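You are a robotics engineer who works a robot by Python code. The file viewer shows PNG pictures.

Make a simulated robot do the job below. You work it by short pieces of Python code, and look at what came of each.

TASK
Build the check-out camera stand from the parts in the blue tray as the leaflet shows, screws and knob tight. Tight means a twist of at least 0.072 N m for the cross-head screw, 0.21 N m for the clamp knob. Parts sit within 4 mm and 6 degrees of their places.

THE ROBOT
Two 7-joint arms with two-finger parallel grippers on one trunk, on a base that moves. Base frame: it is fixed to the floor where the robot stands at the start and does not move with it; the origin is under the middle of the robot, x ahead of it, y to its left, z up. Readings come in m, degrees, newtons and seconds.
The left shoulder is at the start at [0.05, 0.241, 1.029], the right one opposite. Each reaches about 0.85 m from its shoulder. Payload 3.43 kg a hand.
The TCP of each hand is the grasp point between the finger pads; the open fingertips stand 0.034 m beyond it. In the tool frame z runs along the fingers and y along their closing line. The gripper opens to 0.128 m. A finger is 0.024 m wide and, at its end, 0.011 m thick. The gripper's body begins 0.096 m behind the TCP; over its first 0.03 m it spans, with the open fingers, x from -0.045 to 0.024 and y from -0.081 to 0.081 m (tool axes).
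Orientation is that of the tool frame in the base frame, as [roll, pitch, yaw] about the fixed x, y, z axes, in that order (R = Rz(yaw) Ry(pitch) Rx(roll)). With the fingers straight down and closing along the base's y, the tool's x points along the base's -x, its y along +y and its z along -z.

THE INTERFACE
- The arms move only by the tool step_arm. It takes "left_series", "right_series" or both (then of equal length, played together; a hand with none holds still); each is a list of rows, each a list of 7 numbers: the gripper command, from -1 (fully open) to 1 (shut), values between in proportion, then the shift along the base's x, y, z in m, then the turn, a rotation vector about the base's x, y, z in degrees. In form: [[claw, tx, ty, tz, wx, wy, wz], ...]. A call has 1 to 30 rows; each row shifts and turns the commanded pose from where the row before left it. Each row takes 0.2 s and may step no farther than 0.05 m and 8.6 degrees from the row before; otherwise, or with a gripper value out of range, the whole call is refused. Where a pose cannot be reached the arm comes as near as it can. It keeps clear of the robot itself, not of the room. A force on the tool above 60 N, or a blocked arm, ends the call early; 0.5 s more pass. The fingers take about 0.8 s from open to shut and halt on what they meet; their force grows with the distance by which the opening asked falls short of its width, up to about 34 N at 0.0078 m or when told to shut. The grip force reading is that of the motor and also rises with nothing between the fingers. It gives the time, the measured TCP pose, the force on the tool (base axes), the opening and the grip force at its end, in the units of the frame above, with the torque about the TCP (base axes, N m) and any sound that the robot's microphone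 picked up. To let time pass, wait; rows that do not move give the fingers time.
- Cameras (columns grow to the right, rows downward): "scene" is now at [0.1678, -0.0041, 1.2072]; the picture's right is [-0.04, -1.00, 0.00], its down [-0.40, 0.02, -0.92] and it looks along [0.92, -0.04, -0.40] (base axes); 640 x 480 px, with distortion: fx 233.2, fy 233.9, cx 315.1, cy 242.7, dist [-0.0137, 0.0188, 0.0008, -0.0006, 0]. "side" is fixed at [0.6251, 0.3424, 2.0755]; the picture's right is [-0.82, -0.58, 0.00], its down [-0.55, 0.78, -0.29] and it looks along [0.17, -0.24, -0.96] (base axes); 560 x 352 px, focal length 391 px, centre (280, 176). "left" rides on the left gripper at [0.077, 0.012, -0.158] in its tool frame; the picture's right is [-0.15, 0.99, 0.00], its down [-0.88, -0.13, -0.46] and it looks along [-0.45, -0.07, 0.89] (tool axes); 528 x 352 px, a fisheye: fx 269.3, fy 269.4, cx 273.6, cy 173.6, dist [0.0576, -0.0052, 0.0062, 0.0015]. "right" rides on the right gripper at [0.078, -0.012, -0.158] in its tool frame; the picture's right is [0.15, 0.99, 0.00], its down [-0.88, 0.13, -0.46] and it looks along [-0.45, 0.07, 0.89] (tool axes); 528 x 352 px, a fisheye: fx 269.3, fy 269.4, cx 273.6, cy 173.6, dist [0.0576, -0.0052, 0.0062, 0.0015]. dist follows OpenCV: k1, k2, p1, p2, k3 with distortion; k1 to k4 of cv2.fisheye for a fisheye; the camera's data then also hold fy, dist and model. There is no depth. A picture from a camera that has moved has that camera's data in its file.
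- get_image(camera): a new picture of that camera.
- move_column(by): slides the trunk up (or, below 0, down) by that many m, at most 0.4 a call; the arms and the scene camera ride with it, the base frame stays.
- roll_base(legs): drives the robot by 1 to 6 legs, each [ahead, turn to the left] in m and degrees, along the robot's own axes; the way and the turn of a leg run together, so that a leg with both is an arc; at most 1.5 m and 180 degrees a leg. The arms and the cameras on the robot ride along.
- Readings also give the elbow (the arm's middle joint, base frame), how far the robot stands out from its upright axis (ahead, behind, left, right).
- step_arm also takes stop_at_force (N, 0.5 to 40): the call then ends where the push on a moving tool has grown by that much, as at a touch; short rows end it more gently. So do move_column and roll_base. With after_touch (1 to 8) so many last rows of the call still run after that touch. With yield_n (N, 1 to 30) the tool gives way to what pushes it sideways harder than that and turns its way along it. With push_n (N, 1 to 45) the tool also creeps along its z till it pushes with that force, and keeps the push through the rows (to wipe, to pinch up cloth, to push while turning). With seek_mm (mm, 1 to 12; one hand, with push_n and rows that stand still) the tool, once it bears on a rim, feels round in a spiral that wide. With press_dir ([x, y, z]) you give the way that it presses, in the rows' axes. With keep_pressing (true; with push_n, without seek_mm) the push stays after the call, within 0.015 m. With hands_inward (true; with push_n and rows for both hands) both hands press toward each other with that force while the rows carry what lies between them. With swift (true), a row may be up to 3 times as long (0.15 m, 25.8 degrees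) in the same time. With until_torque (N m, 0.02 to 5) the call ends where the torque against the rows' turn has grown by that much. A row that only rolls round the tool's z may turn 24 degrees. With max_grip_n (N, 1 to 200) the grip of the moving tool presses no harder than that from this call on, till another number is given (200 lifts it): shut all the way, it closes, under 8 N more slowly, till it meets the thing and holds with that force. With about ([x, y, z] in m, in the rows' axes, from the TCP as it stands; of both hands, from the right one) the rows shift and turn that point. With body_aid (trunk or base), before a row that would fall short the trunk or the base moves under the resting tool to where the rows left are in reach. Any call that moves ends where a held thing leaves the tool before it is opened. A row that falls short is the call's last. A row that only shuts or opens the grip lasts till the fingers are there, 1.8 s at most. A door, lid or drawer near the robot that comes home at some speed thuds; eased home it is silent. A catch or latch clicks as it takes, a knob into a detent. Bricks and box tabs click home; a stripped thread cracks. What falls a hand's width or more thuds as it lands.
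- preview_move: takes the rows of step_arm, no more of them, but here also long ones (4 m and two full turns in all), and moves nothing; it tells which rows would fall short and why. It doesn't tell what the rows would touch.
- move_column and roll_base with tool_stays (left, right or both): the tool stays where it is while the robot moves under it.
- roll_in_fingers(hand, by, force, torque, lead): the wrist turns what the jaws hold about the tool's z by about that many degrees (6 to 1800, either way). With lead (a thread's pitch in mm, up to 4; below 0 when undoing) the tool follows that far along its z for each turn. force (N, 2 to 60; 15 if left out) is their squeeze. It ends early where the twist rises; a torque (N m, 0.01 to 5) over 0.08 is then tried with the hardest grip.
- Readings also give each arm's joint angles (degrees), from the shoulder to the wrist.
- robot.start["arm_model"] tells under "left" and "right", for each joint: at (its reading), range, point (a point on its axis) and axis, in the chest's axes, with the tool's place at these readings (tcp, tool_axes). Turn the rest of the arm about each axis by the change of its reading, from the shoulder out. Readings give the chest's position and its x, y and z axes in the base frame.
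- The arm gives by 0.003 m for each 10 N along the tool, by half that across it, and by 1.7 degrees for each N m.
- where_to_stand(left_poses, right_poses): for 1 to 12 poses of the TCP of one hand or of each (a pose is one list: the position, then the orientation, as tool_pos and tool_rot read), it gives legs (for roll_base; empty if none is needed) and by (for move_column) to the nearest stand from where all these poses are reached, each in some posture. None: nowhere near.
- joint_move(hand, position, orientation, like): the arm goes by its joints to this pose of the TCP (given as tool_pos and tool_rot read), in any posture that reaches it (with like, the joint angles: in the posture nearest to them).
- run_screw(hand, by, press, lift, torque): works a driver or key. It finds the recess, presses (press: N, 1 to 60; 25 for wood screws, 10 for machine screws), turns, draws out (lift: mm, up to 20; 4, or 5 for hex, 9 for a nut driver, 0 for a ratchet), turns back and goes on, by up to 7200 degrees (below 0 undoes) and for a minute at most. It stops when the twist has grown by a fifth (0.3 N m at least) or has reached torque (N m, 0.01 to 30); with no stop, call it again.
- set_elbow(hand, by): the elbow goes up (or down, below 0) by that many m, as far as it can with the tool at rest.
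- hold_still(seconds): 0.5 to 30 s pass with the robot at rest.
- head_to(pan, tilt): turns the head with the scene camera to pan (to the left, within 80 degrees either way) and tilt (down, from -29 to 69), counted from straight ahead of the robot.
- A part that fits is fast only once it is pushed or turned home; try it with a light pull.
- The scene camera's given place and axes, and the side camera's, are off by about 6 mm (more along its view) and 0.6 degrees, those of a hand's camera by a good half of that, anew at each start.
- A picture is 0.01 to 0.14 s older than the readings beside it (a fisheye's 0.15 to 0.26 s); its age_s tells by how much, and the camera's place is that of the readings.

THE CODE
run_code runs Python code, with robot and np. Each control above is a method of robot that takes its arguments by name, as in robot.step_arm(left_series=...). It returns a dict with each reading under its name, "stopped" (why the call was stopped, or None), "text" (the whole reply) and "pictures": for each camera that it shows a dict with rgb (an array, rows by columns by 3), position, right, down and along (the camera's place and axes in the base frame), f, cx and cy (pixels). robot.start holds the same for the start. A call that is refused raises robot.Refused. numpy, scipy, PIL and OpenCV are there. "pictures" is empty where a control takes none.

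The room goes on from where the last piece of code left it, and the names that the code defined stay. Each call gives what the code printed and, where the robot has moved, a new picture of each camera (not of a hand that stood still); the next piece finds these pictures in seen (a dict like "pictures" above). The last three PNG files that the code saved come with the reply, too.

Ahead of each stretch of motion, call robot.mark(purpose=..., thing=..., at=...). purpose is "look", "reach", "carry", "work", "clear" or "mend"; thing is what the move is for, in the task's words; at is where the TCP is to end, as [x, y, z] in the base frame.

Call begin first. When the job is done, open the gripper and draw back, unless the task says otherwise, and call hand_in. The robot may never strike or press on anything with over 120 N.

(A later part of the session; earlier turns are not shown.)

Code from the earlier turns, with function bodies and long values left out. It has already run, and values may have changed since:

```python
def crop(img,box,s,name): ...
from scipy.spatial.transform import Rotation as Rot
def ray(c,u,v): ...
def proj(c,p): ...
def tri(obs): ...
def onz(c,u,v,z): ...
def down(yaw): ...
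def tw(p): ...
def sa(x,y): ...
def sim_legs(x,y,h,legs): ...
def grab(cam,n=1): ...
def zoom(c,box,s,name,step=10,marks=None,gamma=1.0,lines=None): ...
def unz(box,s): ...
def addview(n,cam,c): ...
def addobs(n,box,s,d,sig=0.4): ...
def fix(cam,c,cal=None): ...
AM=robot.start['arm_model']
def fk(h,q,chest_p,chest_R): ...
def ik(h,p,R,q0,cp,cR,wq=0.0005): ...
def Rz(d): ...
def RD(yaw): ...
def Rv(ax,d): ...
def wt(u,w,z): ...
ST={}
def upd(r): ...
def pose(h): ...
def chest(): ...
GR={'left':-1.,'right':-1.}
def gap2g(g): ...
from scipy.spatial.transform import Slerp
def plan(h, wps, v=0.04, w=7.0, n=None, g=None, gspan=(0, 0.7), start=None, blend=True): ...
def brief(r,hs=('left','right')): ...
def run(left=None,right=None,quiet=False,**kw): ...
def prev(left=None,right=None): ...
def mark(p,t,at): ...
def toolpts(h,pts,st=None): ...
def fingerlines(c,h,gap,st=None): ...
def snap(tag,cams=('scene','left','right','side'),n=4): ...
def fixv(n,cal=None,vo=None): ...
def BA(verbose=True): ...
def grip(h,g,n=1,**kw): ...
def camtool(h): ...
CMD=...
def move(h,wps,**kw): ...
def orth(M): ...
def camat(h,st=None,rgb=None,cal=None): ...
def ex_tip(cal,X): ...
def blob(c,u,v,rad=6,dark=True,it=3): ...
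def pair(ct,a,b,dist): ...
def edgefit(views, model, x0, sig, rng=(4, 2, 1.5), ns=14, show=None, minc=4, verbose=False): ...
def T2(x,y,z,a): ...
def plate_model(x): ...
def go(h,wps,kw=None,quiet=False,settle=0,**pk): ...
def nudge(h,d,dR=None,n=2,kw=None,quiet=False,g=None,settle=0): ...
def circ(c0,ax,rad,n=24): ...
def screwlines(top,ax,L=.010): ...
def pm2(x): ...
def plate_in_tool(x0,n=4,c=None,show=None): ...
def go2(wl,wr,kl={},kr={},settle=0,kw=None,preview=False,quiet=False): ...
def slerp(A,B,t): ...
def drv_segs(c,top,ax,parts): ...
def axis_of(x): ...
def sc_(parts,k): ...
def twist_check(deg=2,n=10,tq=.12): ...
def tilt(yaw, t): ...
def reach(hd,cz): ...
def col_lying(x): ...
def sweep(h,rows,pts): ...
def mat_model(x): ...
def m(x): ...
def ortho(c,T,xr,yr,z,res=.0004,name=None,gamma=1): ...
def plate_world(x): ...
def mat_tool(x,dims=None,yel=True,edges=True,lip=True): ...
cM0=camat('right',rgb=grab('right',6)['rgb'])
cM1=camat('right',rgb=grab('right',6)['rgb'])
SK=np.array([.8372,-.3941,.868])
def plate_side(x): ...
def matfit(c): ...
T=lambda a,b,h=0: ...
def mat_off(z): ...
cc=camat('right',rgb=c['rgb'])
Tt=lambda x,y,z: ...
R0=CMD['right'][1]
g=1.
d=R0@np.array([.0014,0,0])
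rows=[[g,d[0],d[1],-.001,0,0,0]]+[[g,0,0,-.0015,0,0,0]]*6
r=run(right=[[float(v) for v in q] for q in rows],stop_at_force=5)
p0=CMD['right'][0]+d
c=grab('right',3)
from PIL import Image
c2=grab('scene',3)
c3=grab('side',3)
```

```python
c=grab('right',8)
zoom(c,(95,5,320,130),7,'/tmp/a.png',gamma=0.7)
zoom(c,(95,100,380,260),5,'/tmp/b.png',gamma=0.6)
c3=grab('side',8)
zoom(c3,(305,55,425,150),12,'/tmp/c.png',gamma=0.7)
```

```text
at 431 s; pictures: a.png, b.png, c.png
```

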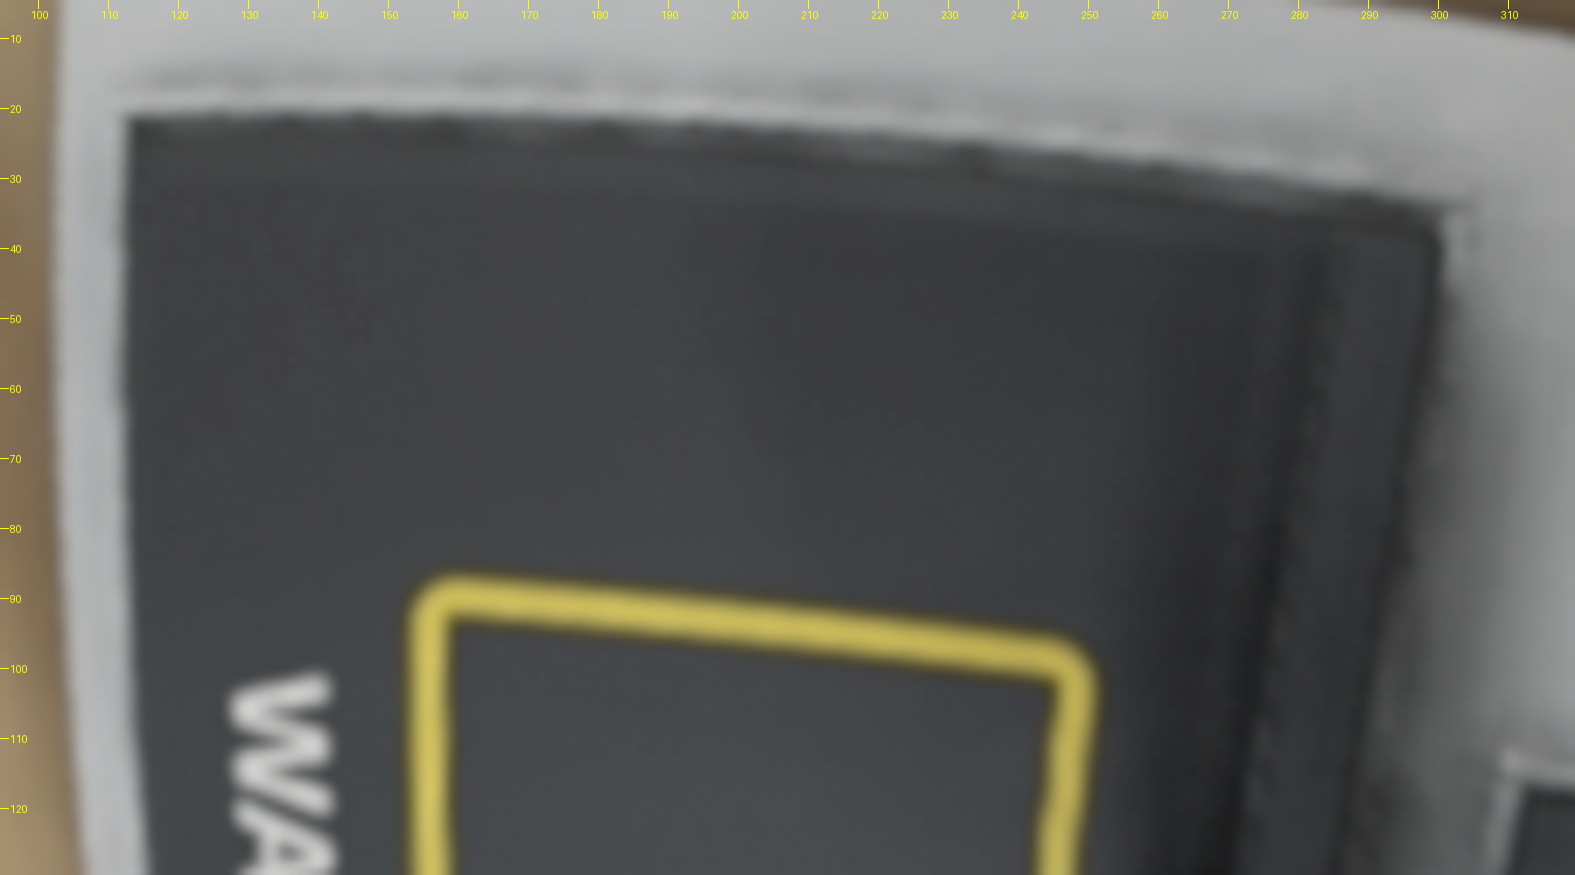

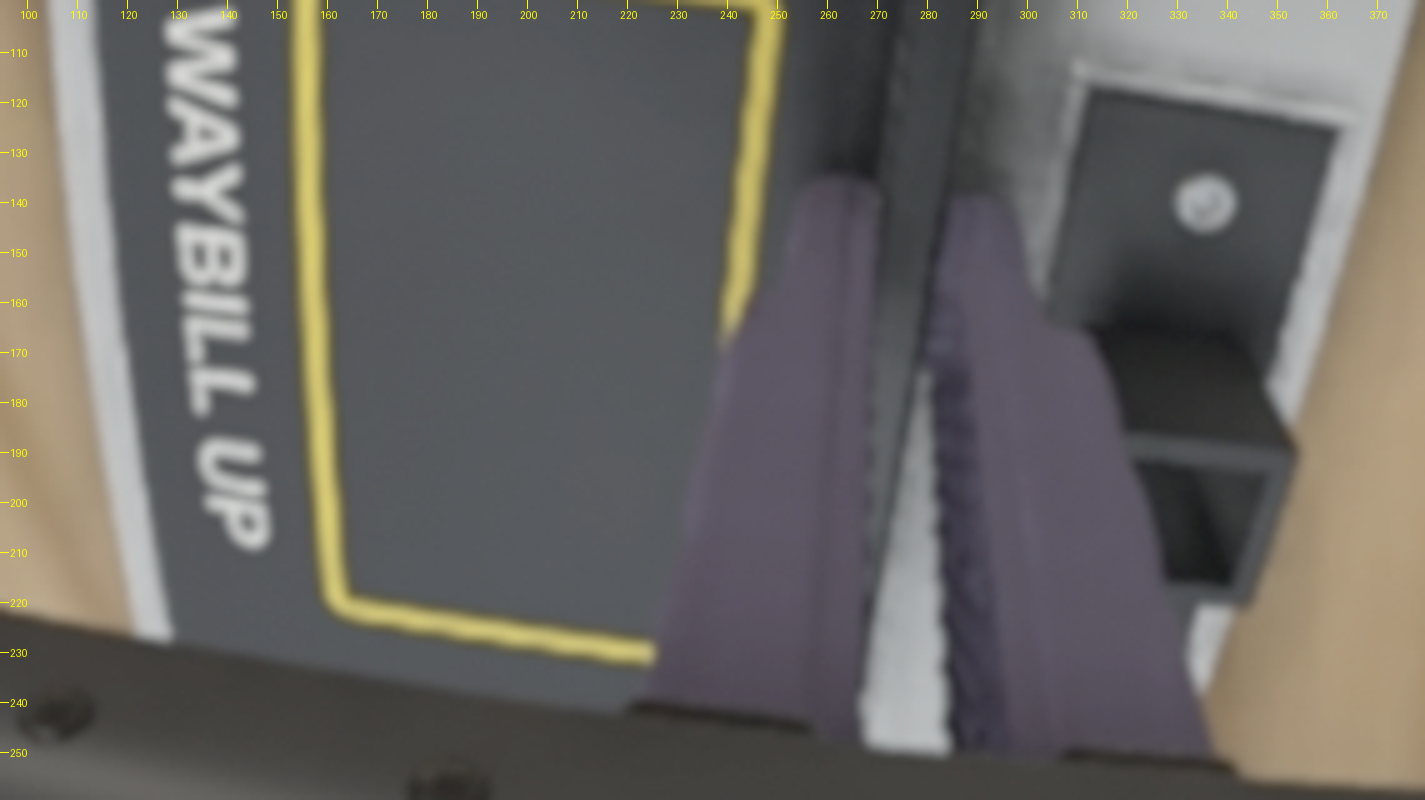

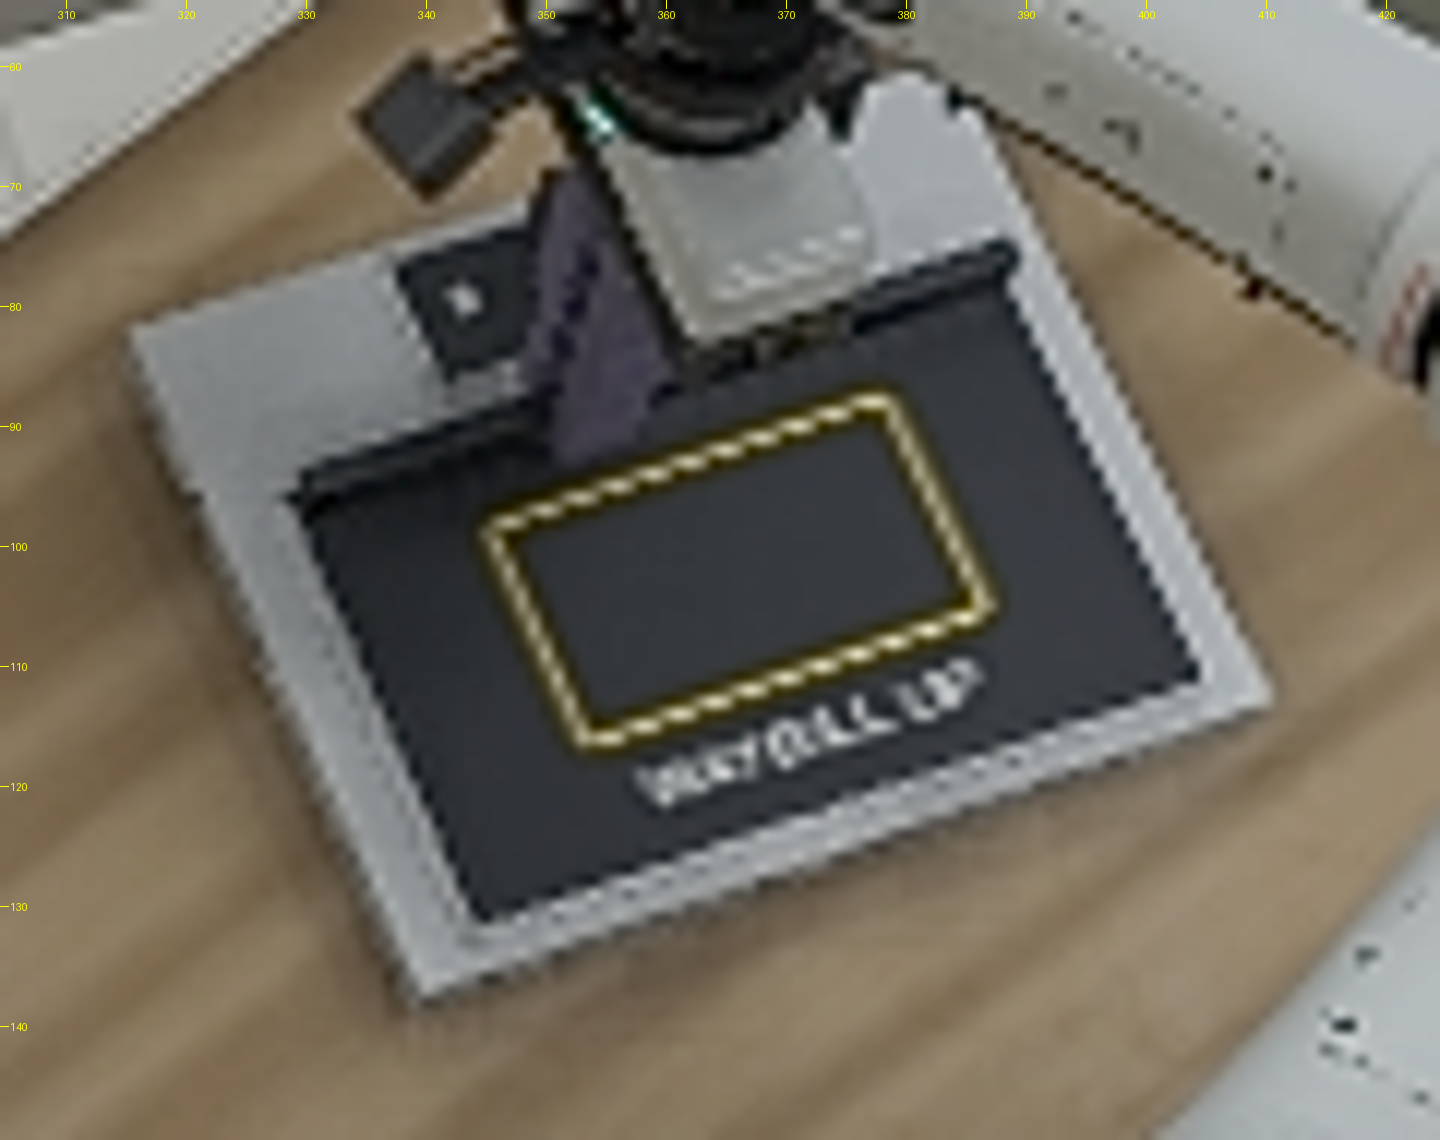

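```python
p,R=CMD['right']
tgt=p+R@np.array([0.001,-0.001,0])+[0,0,-0.007]
mark('carry','mat',tgt)
r=go('right',[(p+R@np.array([0.001,-0.001,0]),R),(tgt,R)],n=6,kw=dict(stop_at_force=7))
r=run(right=[[1,0,0,0,0,0,0]]*3)
c=mat_off(0.040)
zoom(c,(95,5,320,130),7,'/tmp/a.png',gamma=0.7)
```

```text
t 433.2
right: p [0.8138, -0.3477, 0.9116] tw [ 0.875  -0.1323  0.9116] rot [179.7, -0.1, 55.2] F [1.6, -1.3, -1.5] T [-0.1, -0.15, 0.07] gap 0.0094 gf 34.2
   q [94.6, 121.4, -106.7, 89.3, -92.4, 76.9, -65.2] elbow [0.5267, -0.2746, 1.2175]
right joints allow a turn about the tool's z of: [240.0, -100.0]
stops so far: 1
stopped in row 6 (right hand): the force on the tool changed by as much as was asked; the commanded pose now lies on the row's line, as far along as the tool got
t 433.9
right: p [0.8135, -0.3473, 0.9141] tw [ 0.8746 -0.132   0.9141] rot [179.8, -0.2, 55.1] F [2.3, -1.6, -3.2] T [-0.04, -0.25, 0.25] gap 0.0094 gf 33.9
   q [94.6, 121.4, -106.5, 89.2, -92.2, 77.1, -65.2] elbow [0.5267, -0.2746, 1.2175]
right joints allow a turn about the tool's z of: [240.0, -100.0]
stops so far: 1
[-0.0235  0.0448  0.0408 -0.3153] offset [-0.0007 -0.0015  0.0013] [335.2536 141.9897] [335.7117 142.8098]
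at 434 s; pictures: scene, side, a.png
```

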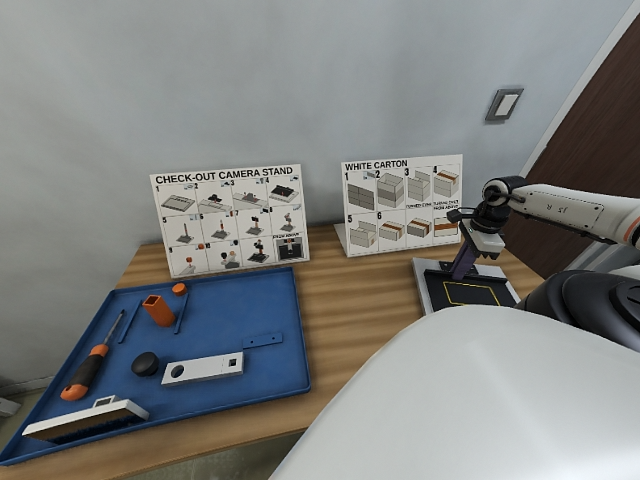

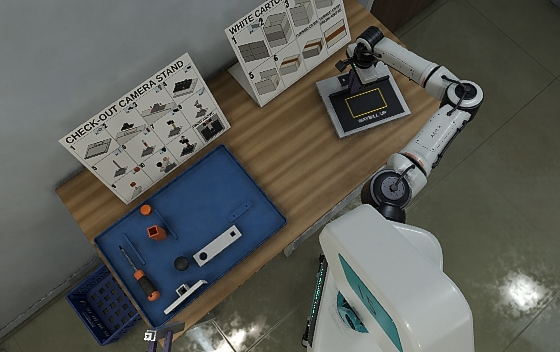

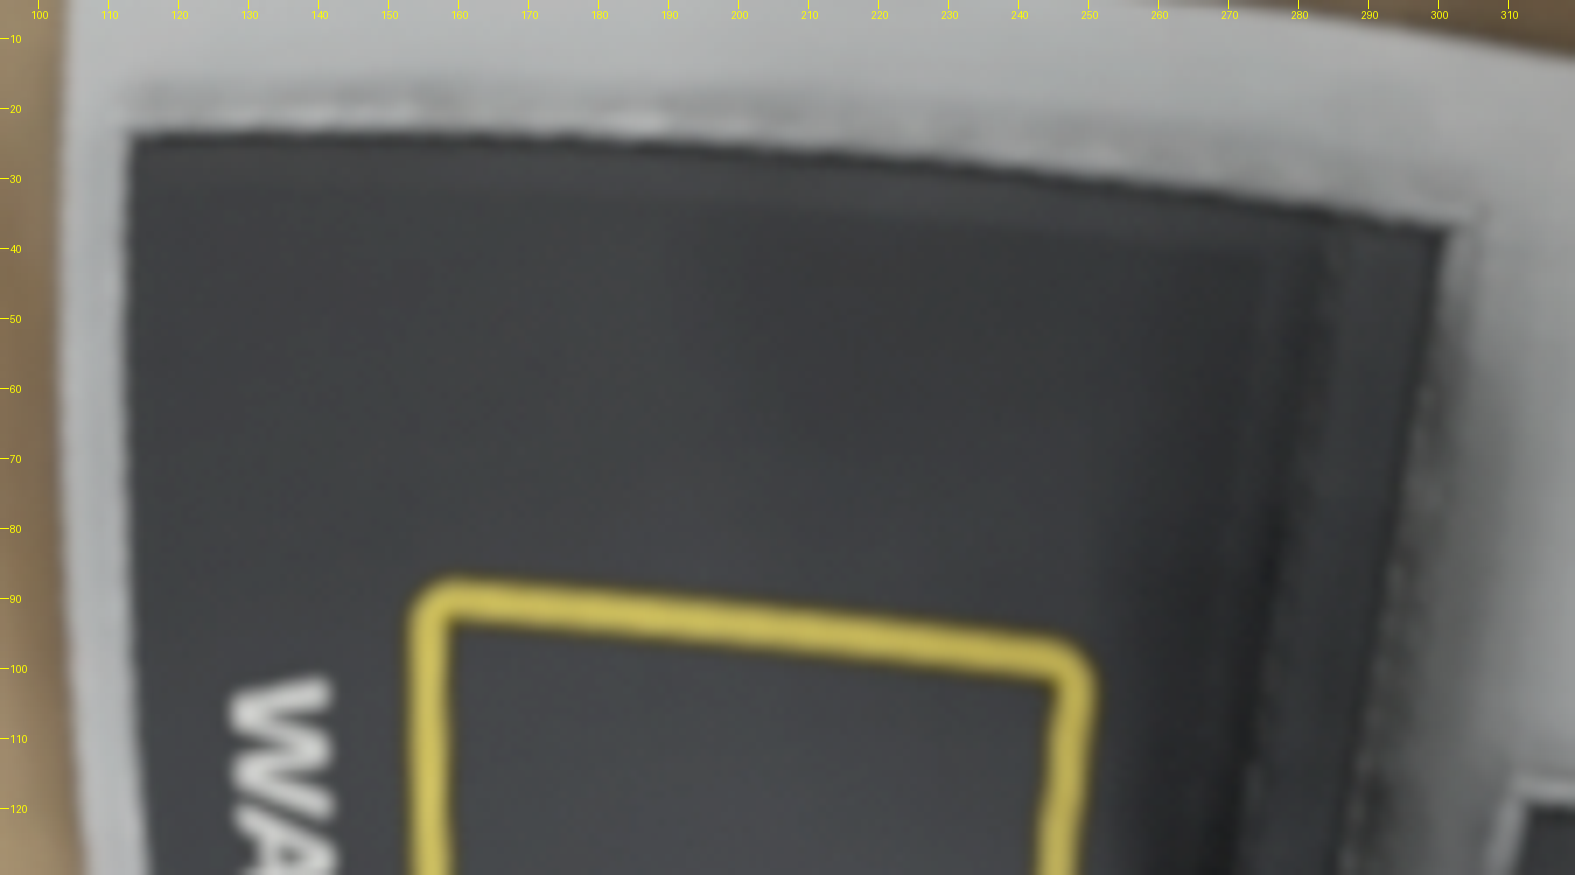

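```python
p,R=CMD['right'];print(p)
r=nudge('right',R@np.array([-0.0004,0.0006,0])+[0,0,-0.0035],n=3,settle=3)
print(r['right_mean force'] if 'right_mean force' in r else None)
c=mat_off(0.040)
zoom(c,(95,5,320,130),7,'/tmp/a.png',gamma=0.7)
```

```text
[ 0.8122 -0.3464  0.9119]
t 435.2
right: p [0.8135, -0.3492, 0.9099] tw [ 0.8751 -0.1338  0.9099] rot [-179.9, 0.0, 55.1] F [2.5, -3.7, 1.9] T [0.03, 0.01, 0.2] gap 0.0094 gf 33.8
   q [94.5, 120.9, -107.0, 88.7, -92.0, 77.0, -65.2] elbow [0.531, -0.2798, 1.2144]
right joints allow a turn about the tool's z of: [240.0, -100.0]
stops so far: 1
[2.16, -3.34, 1.83]
[-0.0248  0.0465  0.0423 -0.2   ] offset [-0.0018  0.0002  0.0028] [336.6566 143.2025] [336.214  143.7058]
at 435 s; pictures: scene, side, a.png
```

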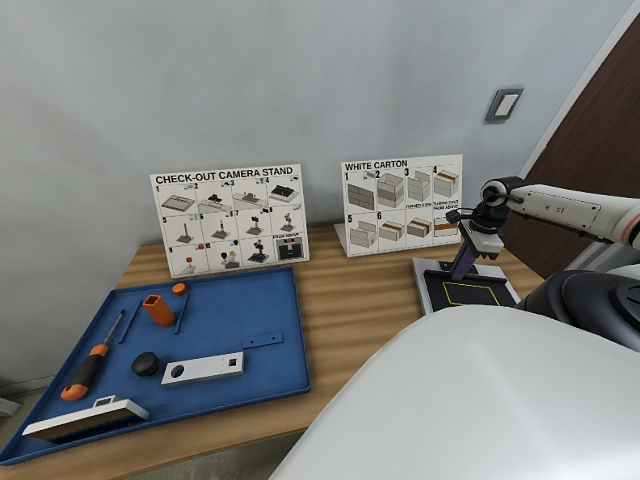

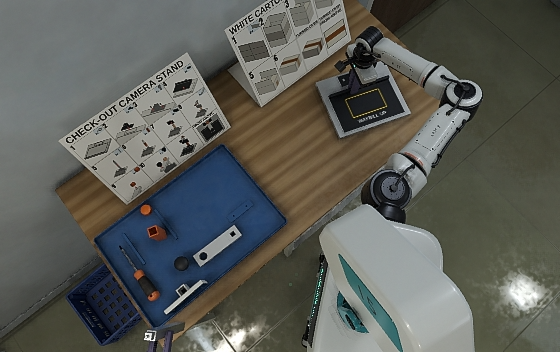

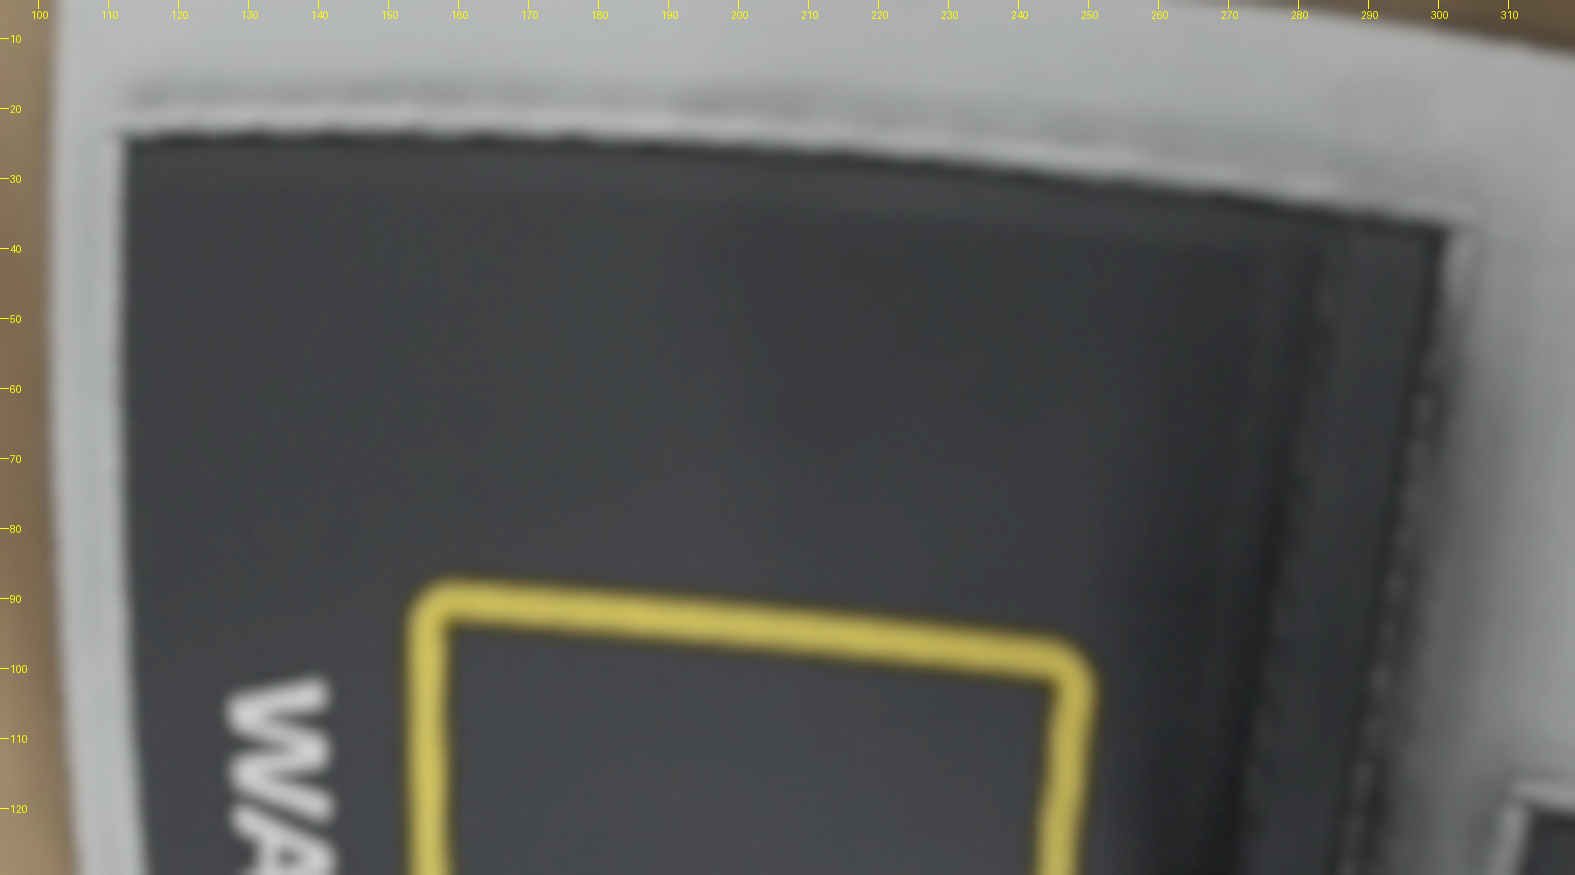

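```python
def ikpath(h,poses,q0=None,cp=None,cR=None,verbose=True,sub=4):
    c0,c1=chest();cp=c0 if cp is None else cp;cR=c1 if cR is None else cR
    q=np.array(ST[h+'_joint angles'] if q0 is None else q0,float);rg=np.array(AM[h]['range'])
    pl,Rl,_=fk(h,q,cp,cR)
    for nm,p,R in poses:
        for s in np.linspace(0,1,sub+1)[1:]:
            Ri=Slerp([0,1],Rot.from_matrix([Rl,R]))(s).as_matrix()
            q,e,er,pts=ik(h,pl+(np.array(p)-pl)*s,Ri,q,cp,cR,wq=.0005)
        pl,Rl=np.array(p),R
        mg=np.minimum(q-rg[:,0],rg[:,1]-q)
        if verbose: print(nm,q.round(),'err %.4f %.1f margin %.0f (J%d)'%(e,er,mg.min(),mg.argmin()+1),'elbow tw',tw(pts[3]).round(2))
    return q
hd=21.4;B=np.array([0.4284,0.2363,0]);Rh=Rz(hd)
pL,RL=CMD['left'];print(np.degrees(np.arctan2(RL[1,2],RL[0,2])))
def RLh(head): # left hand horizontal, x up, z toward heading
    z=Rz(head)@np.array([1.,0,0]);x=np.array([0,0,1.]);return np.stack([x,np.cross(z,x),z],1)
for ah,ri,lh in[(0.40,0.19,-59.6),(0.42,0.22,-50),(0.45,0.15,-45),(0.45,0.25,-34.55)]:
    H=B+Rh@np.array([ah,-ri,0]);zl=1.085
    print('---',ah,ri,lh,H,tw(H))
    R_l=RLh(lh);ikpath('left',[('L',H+[0,0,zl]-0.028*R_l[:,2],R_l)])
    R_r=RD(lh-90)
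    SKp=np.array(SK)*[1,1,0]
    ikpath('right',[('up',CMD['right'][0]+[0,0,.06],CMD['right'][1]),('pre',H+[0,0,zl+.056]-0.08*R_r[:,0],R_r),('H',H+[0,0,zl+.056],R_r),('ins',SKp+[0,0,1.14],RD(-124.55)),('seat',SKp+[0,0,1.089],RD(-124.55)),('insRP',SKp+[0,0,1.14],RD(-214.55))])
```

```text
-59.59991630987164
--- 0.4 0.19 -59.6 [0.8701 0.2054 0.    ] [0.7908 0.4172 0.    ]
L [ 46.  24. -69. 110.  81. -14. 151.] err 0.0000 0.0 margin 21 (J7) elbow tw [0.36 0.78 1.03]
up [ 93. 123. -96.  91. -91.  86. -65.] err 0.0000 0.0 margin 24 (J2) elbow tw [ 0.57 -0.14  1.22]
pre [107.  54. -78. 127. -66. 104.  68.] err 0.0000 0.0 margin 11 (J6) elbow tw [0.83 0.09 1.29]
H [105.  46. -81. 110. -73. 105.  58.] err 0.0000 0.0 margin 10 (J6) elbow tw [0.84 0.13 1.29]
ins [ 79. 111. -57.  68. -95. 113. -76.] err 0.0000 0.0 margin 2 (J6) elbow tw [ 0.64 -0.12  1.26]
seat [ 82. 114. -70.  72. -91. 104. -75.] err 0.0000 0.0 margin 11 (J6) elbow tw [ 0.62 -0.13  1.25]
insRP [ 81. 110. -57.  68. -96. 114.  13.] err 0.0000 0.0 margin 1 (J6) elbow tw [ 0.64 -0.12  1.26]
--- 0.42 0.22 -50 [0.8997 0.1847 0.    ] [0.8246 0.4046 0.    ]
L [ 27.   8. -53. 109.  48. -29. 164.] err 0.0000 0.0 margin 8 (J7) elbow tw [0.36 0.67 0.96]
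up [ 93. 123. -96.  91. -91.  86. -65.] err 0.0000 0.0 margin 24 (J2) elbow tw [ 0.57 -0.14  1.22]
pre [105.  60. -77. 123. -69. 107.  48.] err 0.0000 0.0 margin 8 (J6) elbow tw [0.82 0.06 1.28]
H [104.  49. -80. 106. -75. 106.  42.] err 0.0000 0.0 margin 9 (J6) elbow tw [0.84 0.12 1.29]
ins [ 79. 111. -57.  68. -95. 113. -76.] err 0.0000 0.0 margin 2 (J6) elbow tw [ 0.64 -0.12  1.26]
seat [ 82. 114. -69.  72. -91. 104. -75.] err 0.0000 0.0 margin 11 (J6) elbow tw [ 0.62 -0.13  1.25]
insRP [ 80. 111. -57.  68. -96. 113.  13.] err 0.0000 0.0 margin 2 (J6) elbow tw [ 0.64 -0.12  1.26]
--- 0.45 0.15 -45 [0.9021 0.2608 0.    ] [0.8078 0.4789 0.    ]
L [ 26.  18. -48. 115.  51. -27. 165.] err 0.0000 0.0 margin 7 (J7) elbow tw [0.32 0.71 0.97]
up [ 93. 123. -96.  91. -91.  86. -65.] err 0.0000 0.0 margin 24 (J2) elbow tw [ 0.57 -0.14  1.22]
pre [106.  47. -81. 115. -71. 104.  48.] err 0.0000 0.0 margin 11 (J6) elbow tw [0.84 0.13 1.3 ]
H [105.  36. -83.  97. -76. 104.  40.] err 0.0000 0.0 margin 11 (J6) elbow tw [0.84 0.19 1.3 ]
ins [ 75. 112. -55.  68. -92. 111. -76.] err 0.0000 0.0 margin 4 (J6) elbow tw [ 0.63 -0.12  1.27]
seat [ 78. 115. -68.  72. -89. 102. -75.] err 0.0000 0.0 margin 13 (J6) elbow tw [ 0.62 -0.13  1.26]
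insRP [ 75. 112. -56.  68. -92. 111.  14.] err 0.0000 0.0 margin 4 (J6) elbow tw [ 0.63 -0.12  1.27]
--- 0.45 0.25 -34.55 [0.9386 0.1677 0.    ] [0.8665 0.398  0.    ]
L [ 13. -11. -47. 106.  14. -33. 170.] err 0.0000 0.0 margin 2 (J7) elbow tw [0.36 0.55 0.94]
up [ 93. 123. -96.  91. -91.  86. -65.] err 0.0000 0.0 margin 24 (J2) elbow tw [ 0.57 -0.14  1.22]
pre [104.  64. -78. 114. -74. 109.  19.] err 0.0000 0.0 margin 6 (J6) elbow tw [0.82 0.04 1.27]
H [103.  50. -80.  99. -78. 107.  18.] err 0.0000 0.0 margin 8 (J6) elbow tw [0.84 0.11 1.28]
ins [ 77. 111. -56.  68. -94. 112. -76.] err 0.0000 0.0 margin 3 (J6) elbow tw [ 0.63 -0.12  1.27]
seat [ 80. 114. -69.  72. -90. 103. -75.] err 0.0000 0.0 margin 12 (J6) elbow tw [ 0.62 -0.13  1.26]
insRP [ 78. 111. -56.  68. -94. 112.  14.] err 0.0000 0.0 margin 3 (J6) elbow tw [ 0.64 -0.12  1.26]
at 435 s; pictures: none, as the robot has not moved
```

```python
H=B+Rh@np.array([0.40,-0.19,0]);zl=1.085;lh=-59.6
R_l=RLh(lh);R_r=RD(lh-90)
pLh=H+[0,0,zl]-0.028*R_l[:,2]
pre=H+[0,0,zl+.058]-0.075*R_r[:,0]
p,R=CMD['right']
wl=[(pLh+(CMD['left'][0]-pLh)*np.array([.35,.35,.7]),R_l),(pLh,R_l)]
wr=[(p+[0,0,.07],R),(np.array([0.84,-0.12,1.09]),RD(-137)),(pre,R_r)]
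GR['right']=gap2g(0.018)
go2(wl,wr,kl=dict(n=22),kr=dict(n=24,g=gap2g(0.06),gspan=(.3,.8)),settle=3,preview=True)
GR['right']=1
```

```text
27 rows: every row is in reach
at 435 s; pictures: scene, side
```

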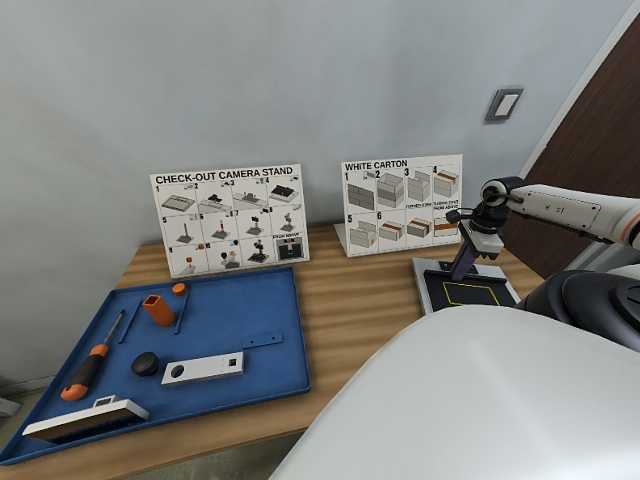

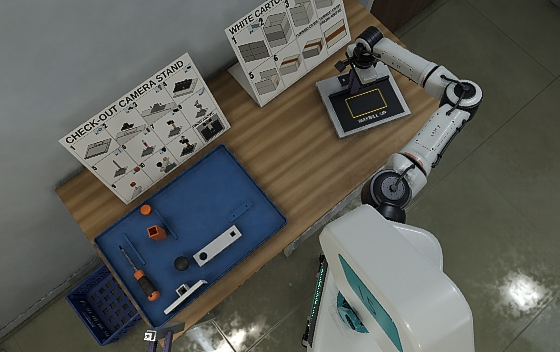

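```python
mark('clear','mat',CMD['right'][0]+[0,0,.07])
grip('right',gap2g(0.018),quiet=True)
mark('reach','column',pre)
r=go2(wl,wr,kl=dict(n=22),kr=dict(n=24,g=gap2g(0.06),gspan=(.3,.8)),settle=3)
c=grab('right',4);cl=grab('left',4);c3=grab('side',6)
zoom(c,(150,40,400,300),4,'/tmp/a.png',gamma=0.8)
zoom(cl,(130,0,420,260),4,'/tmp/b.png',gamma=0.8)
zoom(c3,(305,55,425,150),12,'/tmp/c.png',gamma=0.7)
```

```text
t 442.5
left: p [0.8565, 0.231, 1.0839] tw [0.7711 0.4386 1.0839] rot [-121.2, -89.6, -118.3] F [-0.2, 0.0, -1.9] T [-0.02, -0.03, 0.0] gap 0.0191 gf 33.8
   q [63.6, 27.0, -88.8, 109.7, 106.4, 2.8, 137.6] elbow [0.5792, 0.6885, 1.1047]
right: p [0.8071, 0.1686, 1.1423] tw [0.739  0.3658 1.1423] rot [-179.9, 0.0, 30.4] F [-0.2, 0.6, 0.0] T [0.0, 0.01, 0.03] gap 0.0594 gf 0.0
   q [105.3, 53.3, -75.9, 125.1, -66.5, 105.5, 67.4] elbow [0.8249, -0.1171, 1.2909]
left joints allow a turn about the tool's z of: [340.0, -90.0]
right joints allow a turn about the tool's z of: [110.0, -240.0]
stops so far: 1
at 443 s; pictures: scene, right, left, side, a.png, b.png, c.png
```

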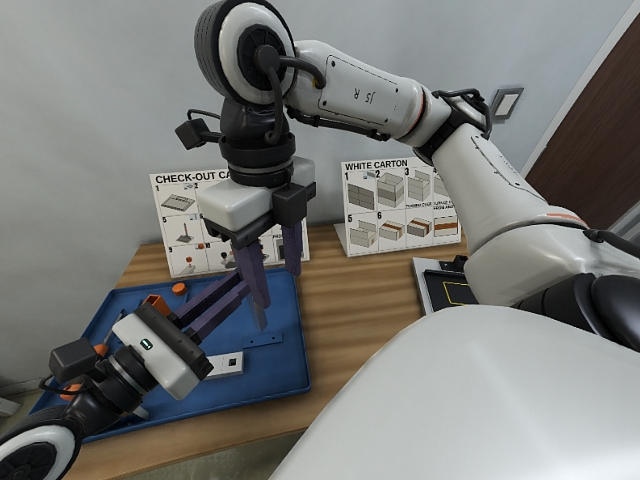

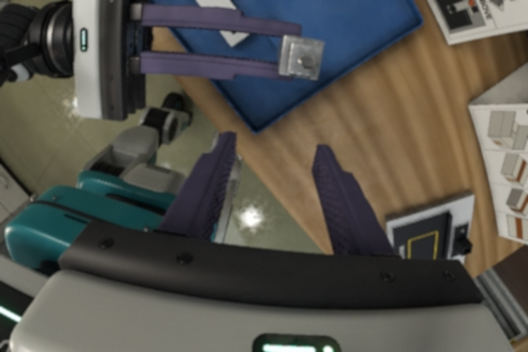

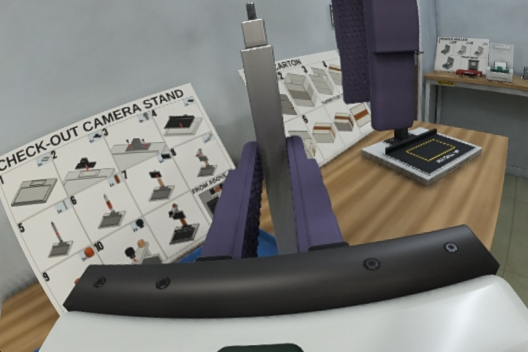

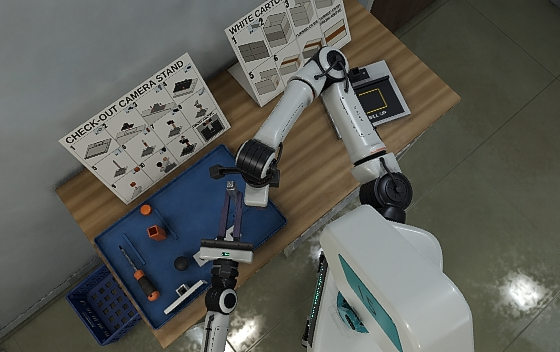

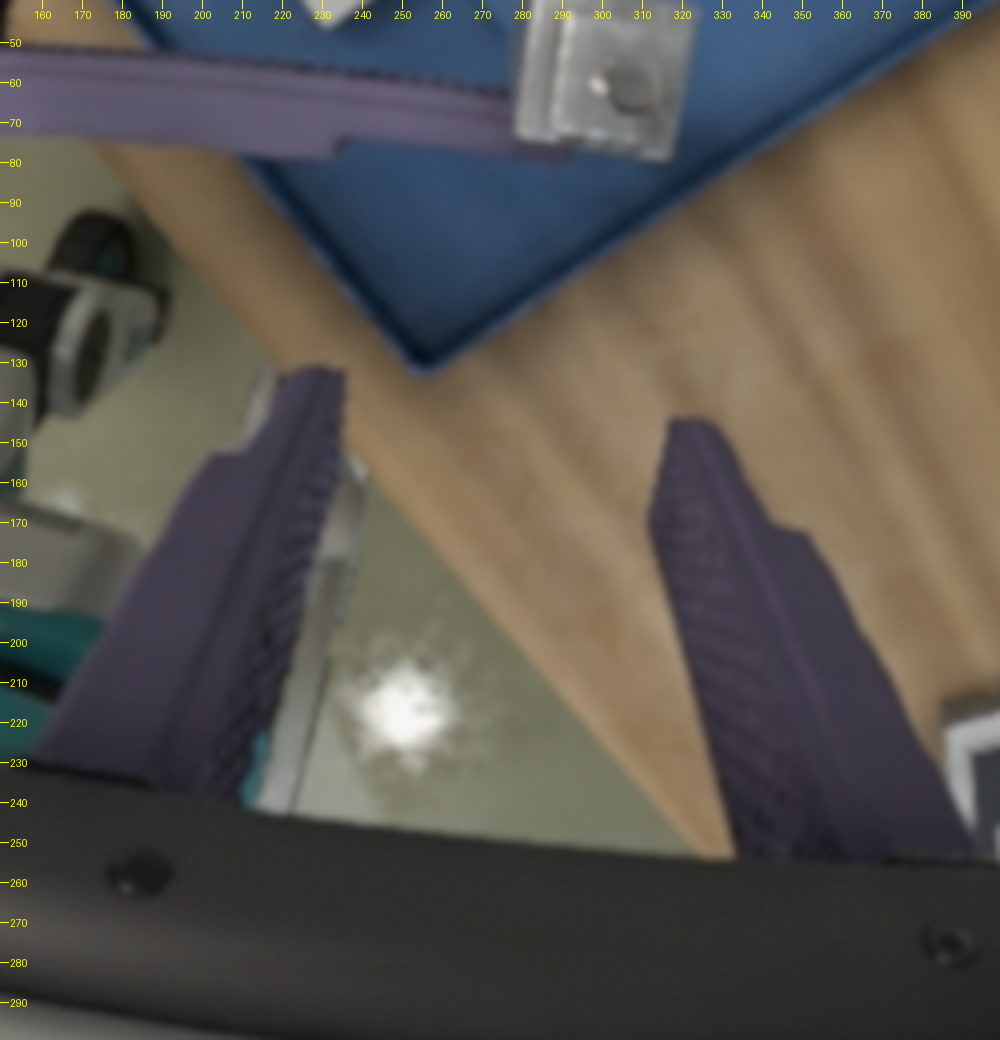

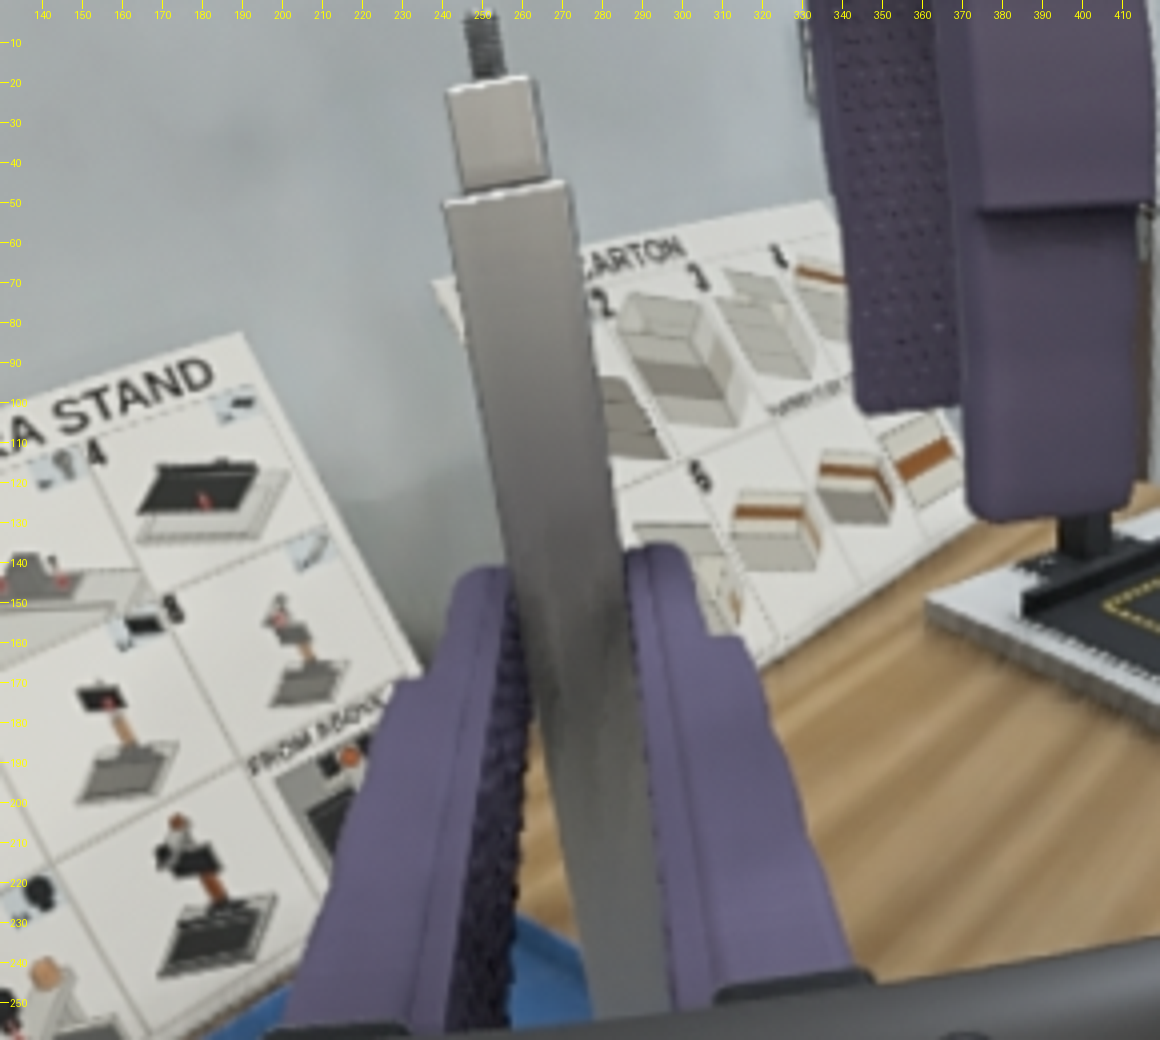

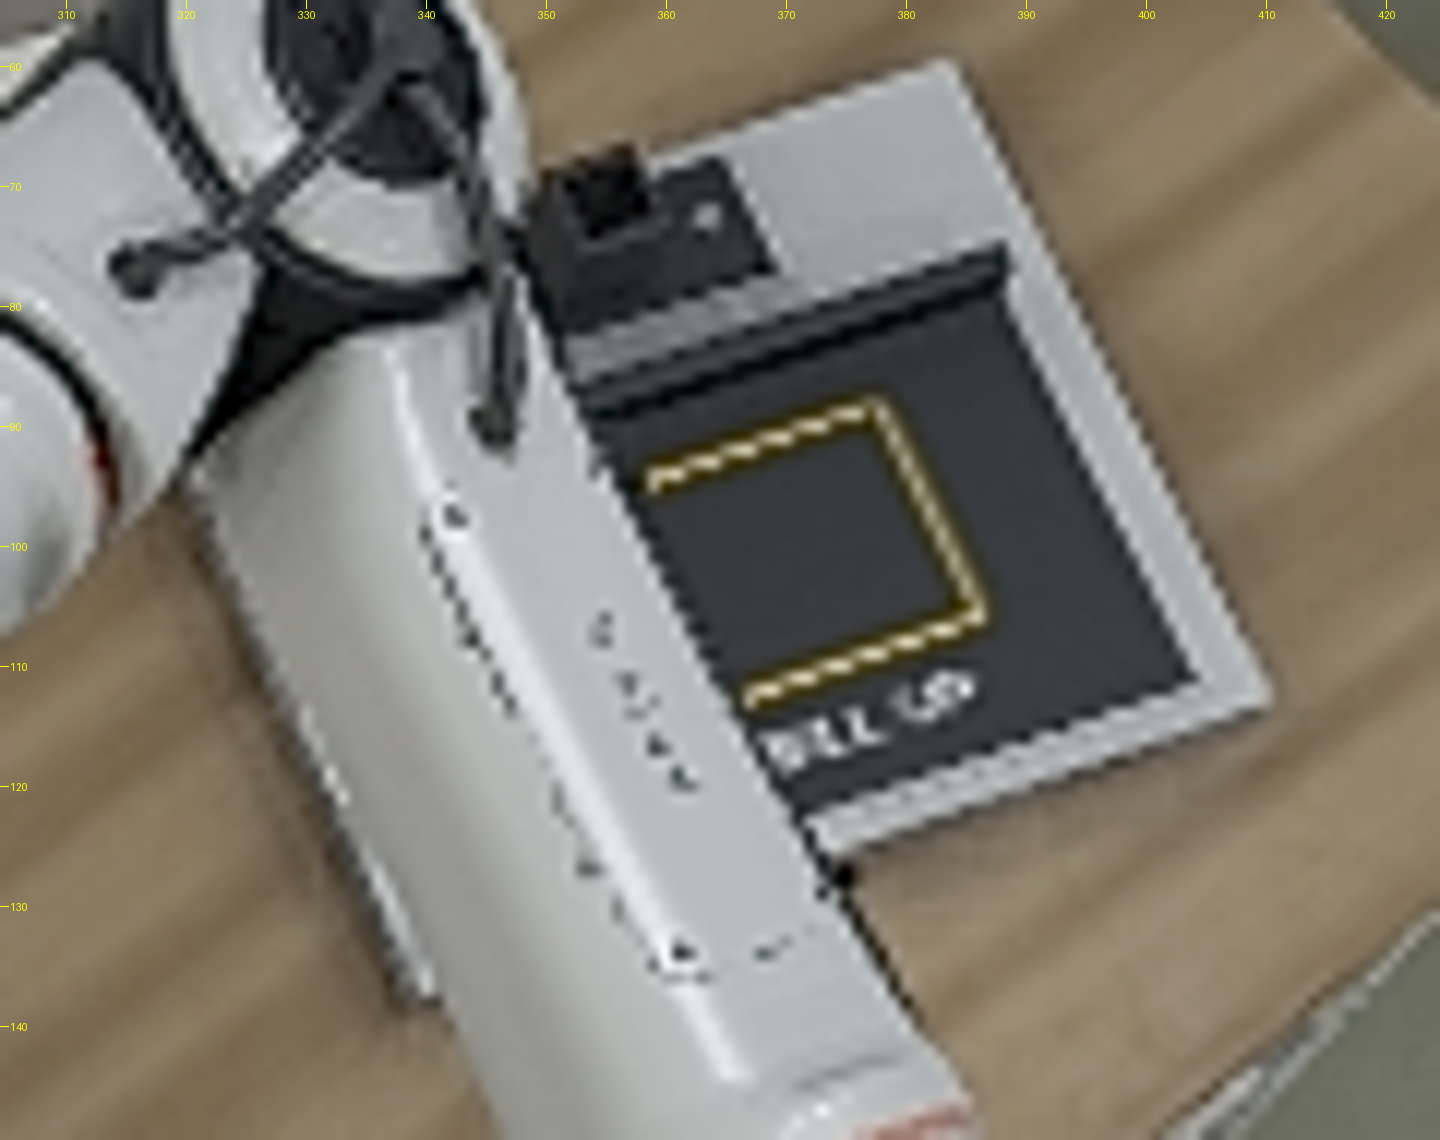

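```python
c=grab('right',8);cl=grab('left',8)
ct=camat('right',rgb=c['rgb'])
def sq(T,h,z): return [(T(-h,-h,z),T(h,-h,z)),(T(h,-h,z),T(h,h,z)),(T(h,h,z),T(-h,h,z)),(T(-h,h,z),T(-h,-h,z))]
def m(x):
    T=T2(*x[:4]);return sq(T,.010,0)
x=edgefit([ct],m,[0.075,0,-0.019,0],[.004,.004,.004,3],rng=(5,2,1.5),show={0:((265,20,340,95),12,'/tmp/a.png',.8)},verbose=True);print(x)
T=T2(*x[:4]);print(proj(ct,T(0,0,-.032)))
zoom(cl,(350,115,495,195),10,'/tmp/b.png',gamma=0.7)
```

```text
n 52 med px 0.20982952528549145
[ 0.0733  0.0021 -0.0196 -0.9631]
[309.0429  61.3479]
at 443 s; pictures: a.png, b.png
```

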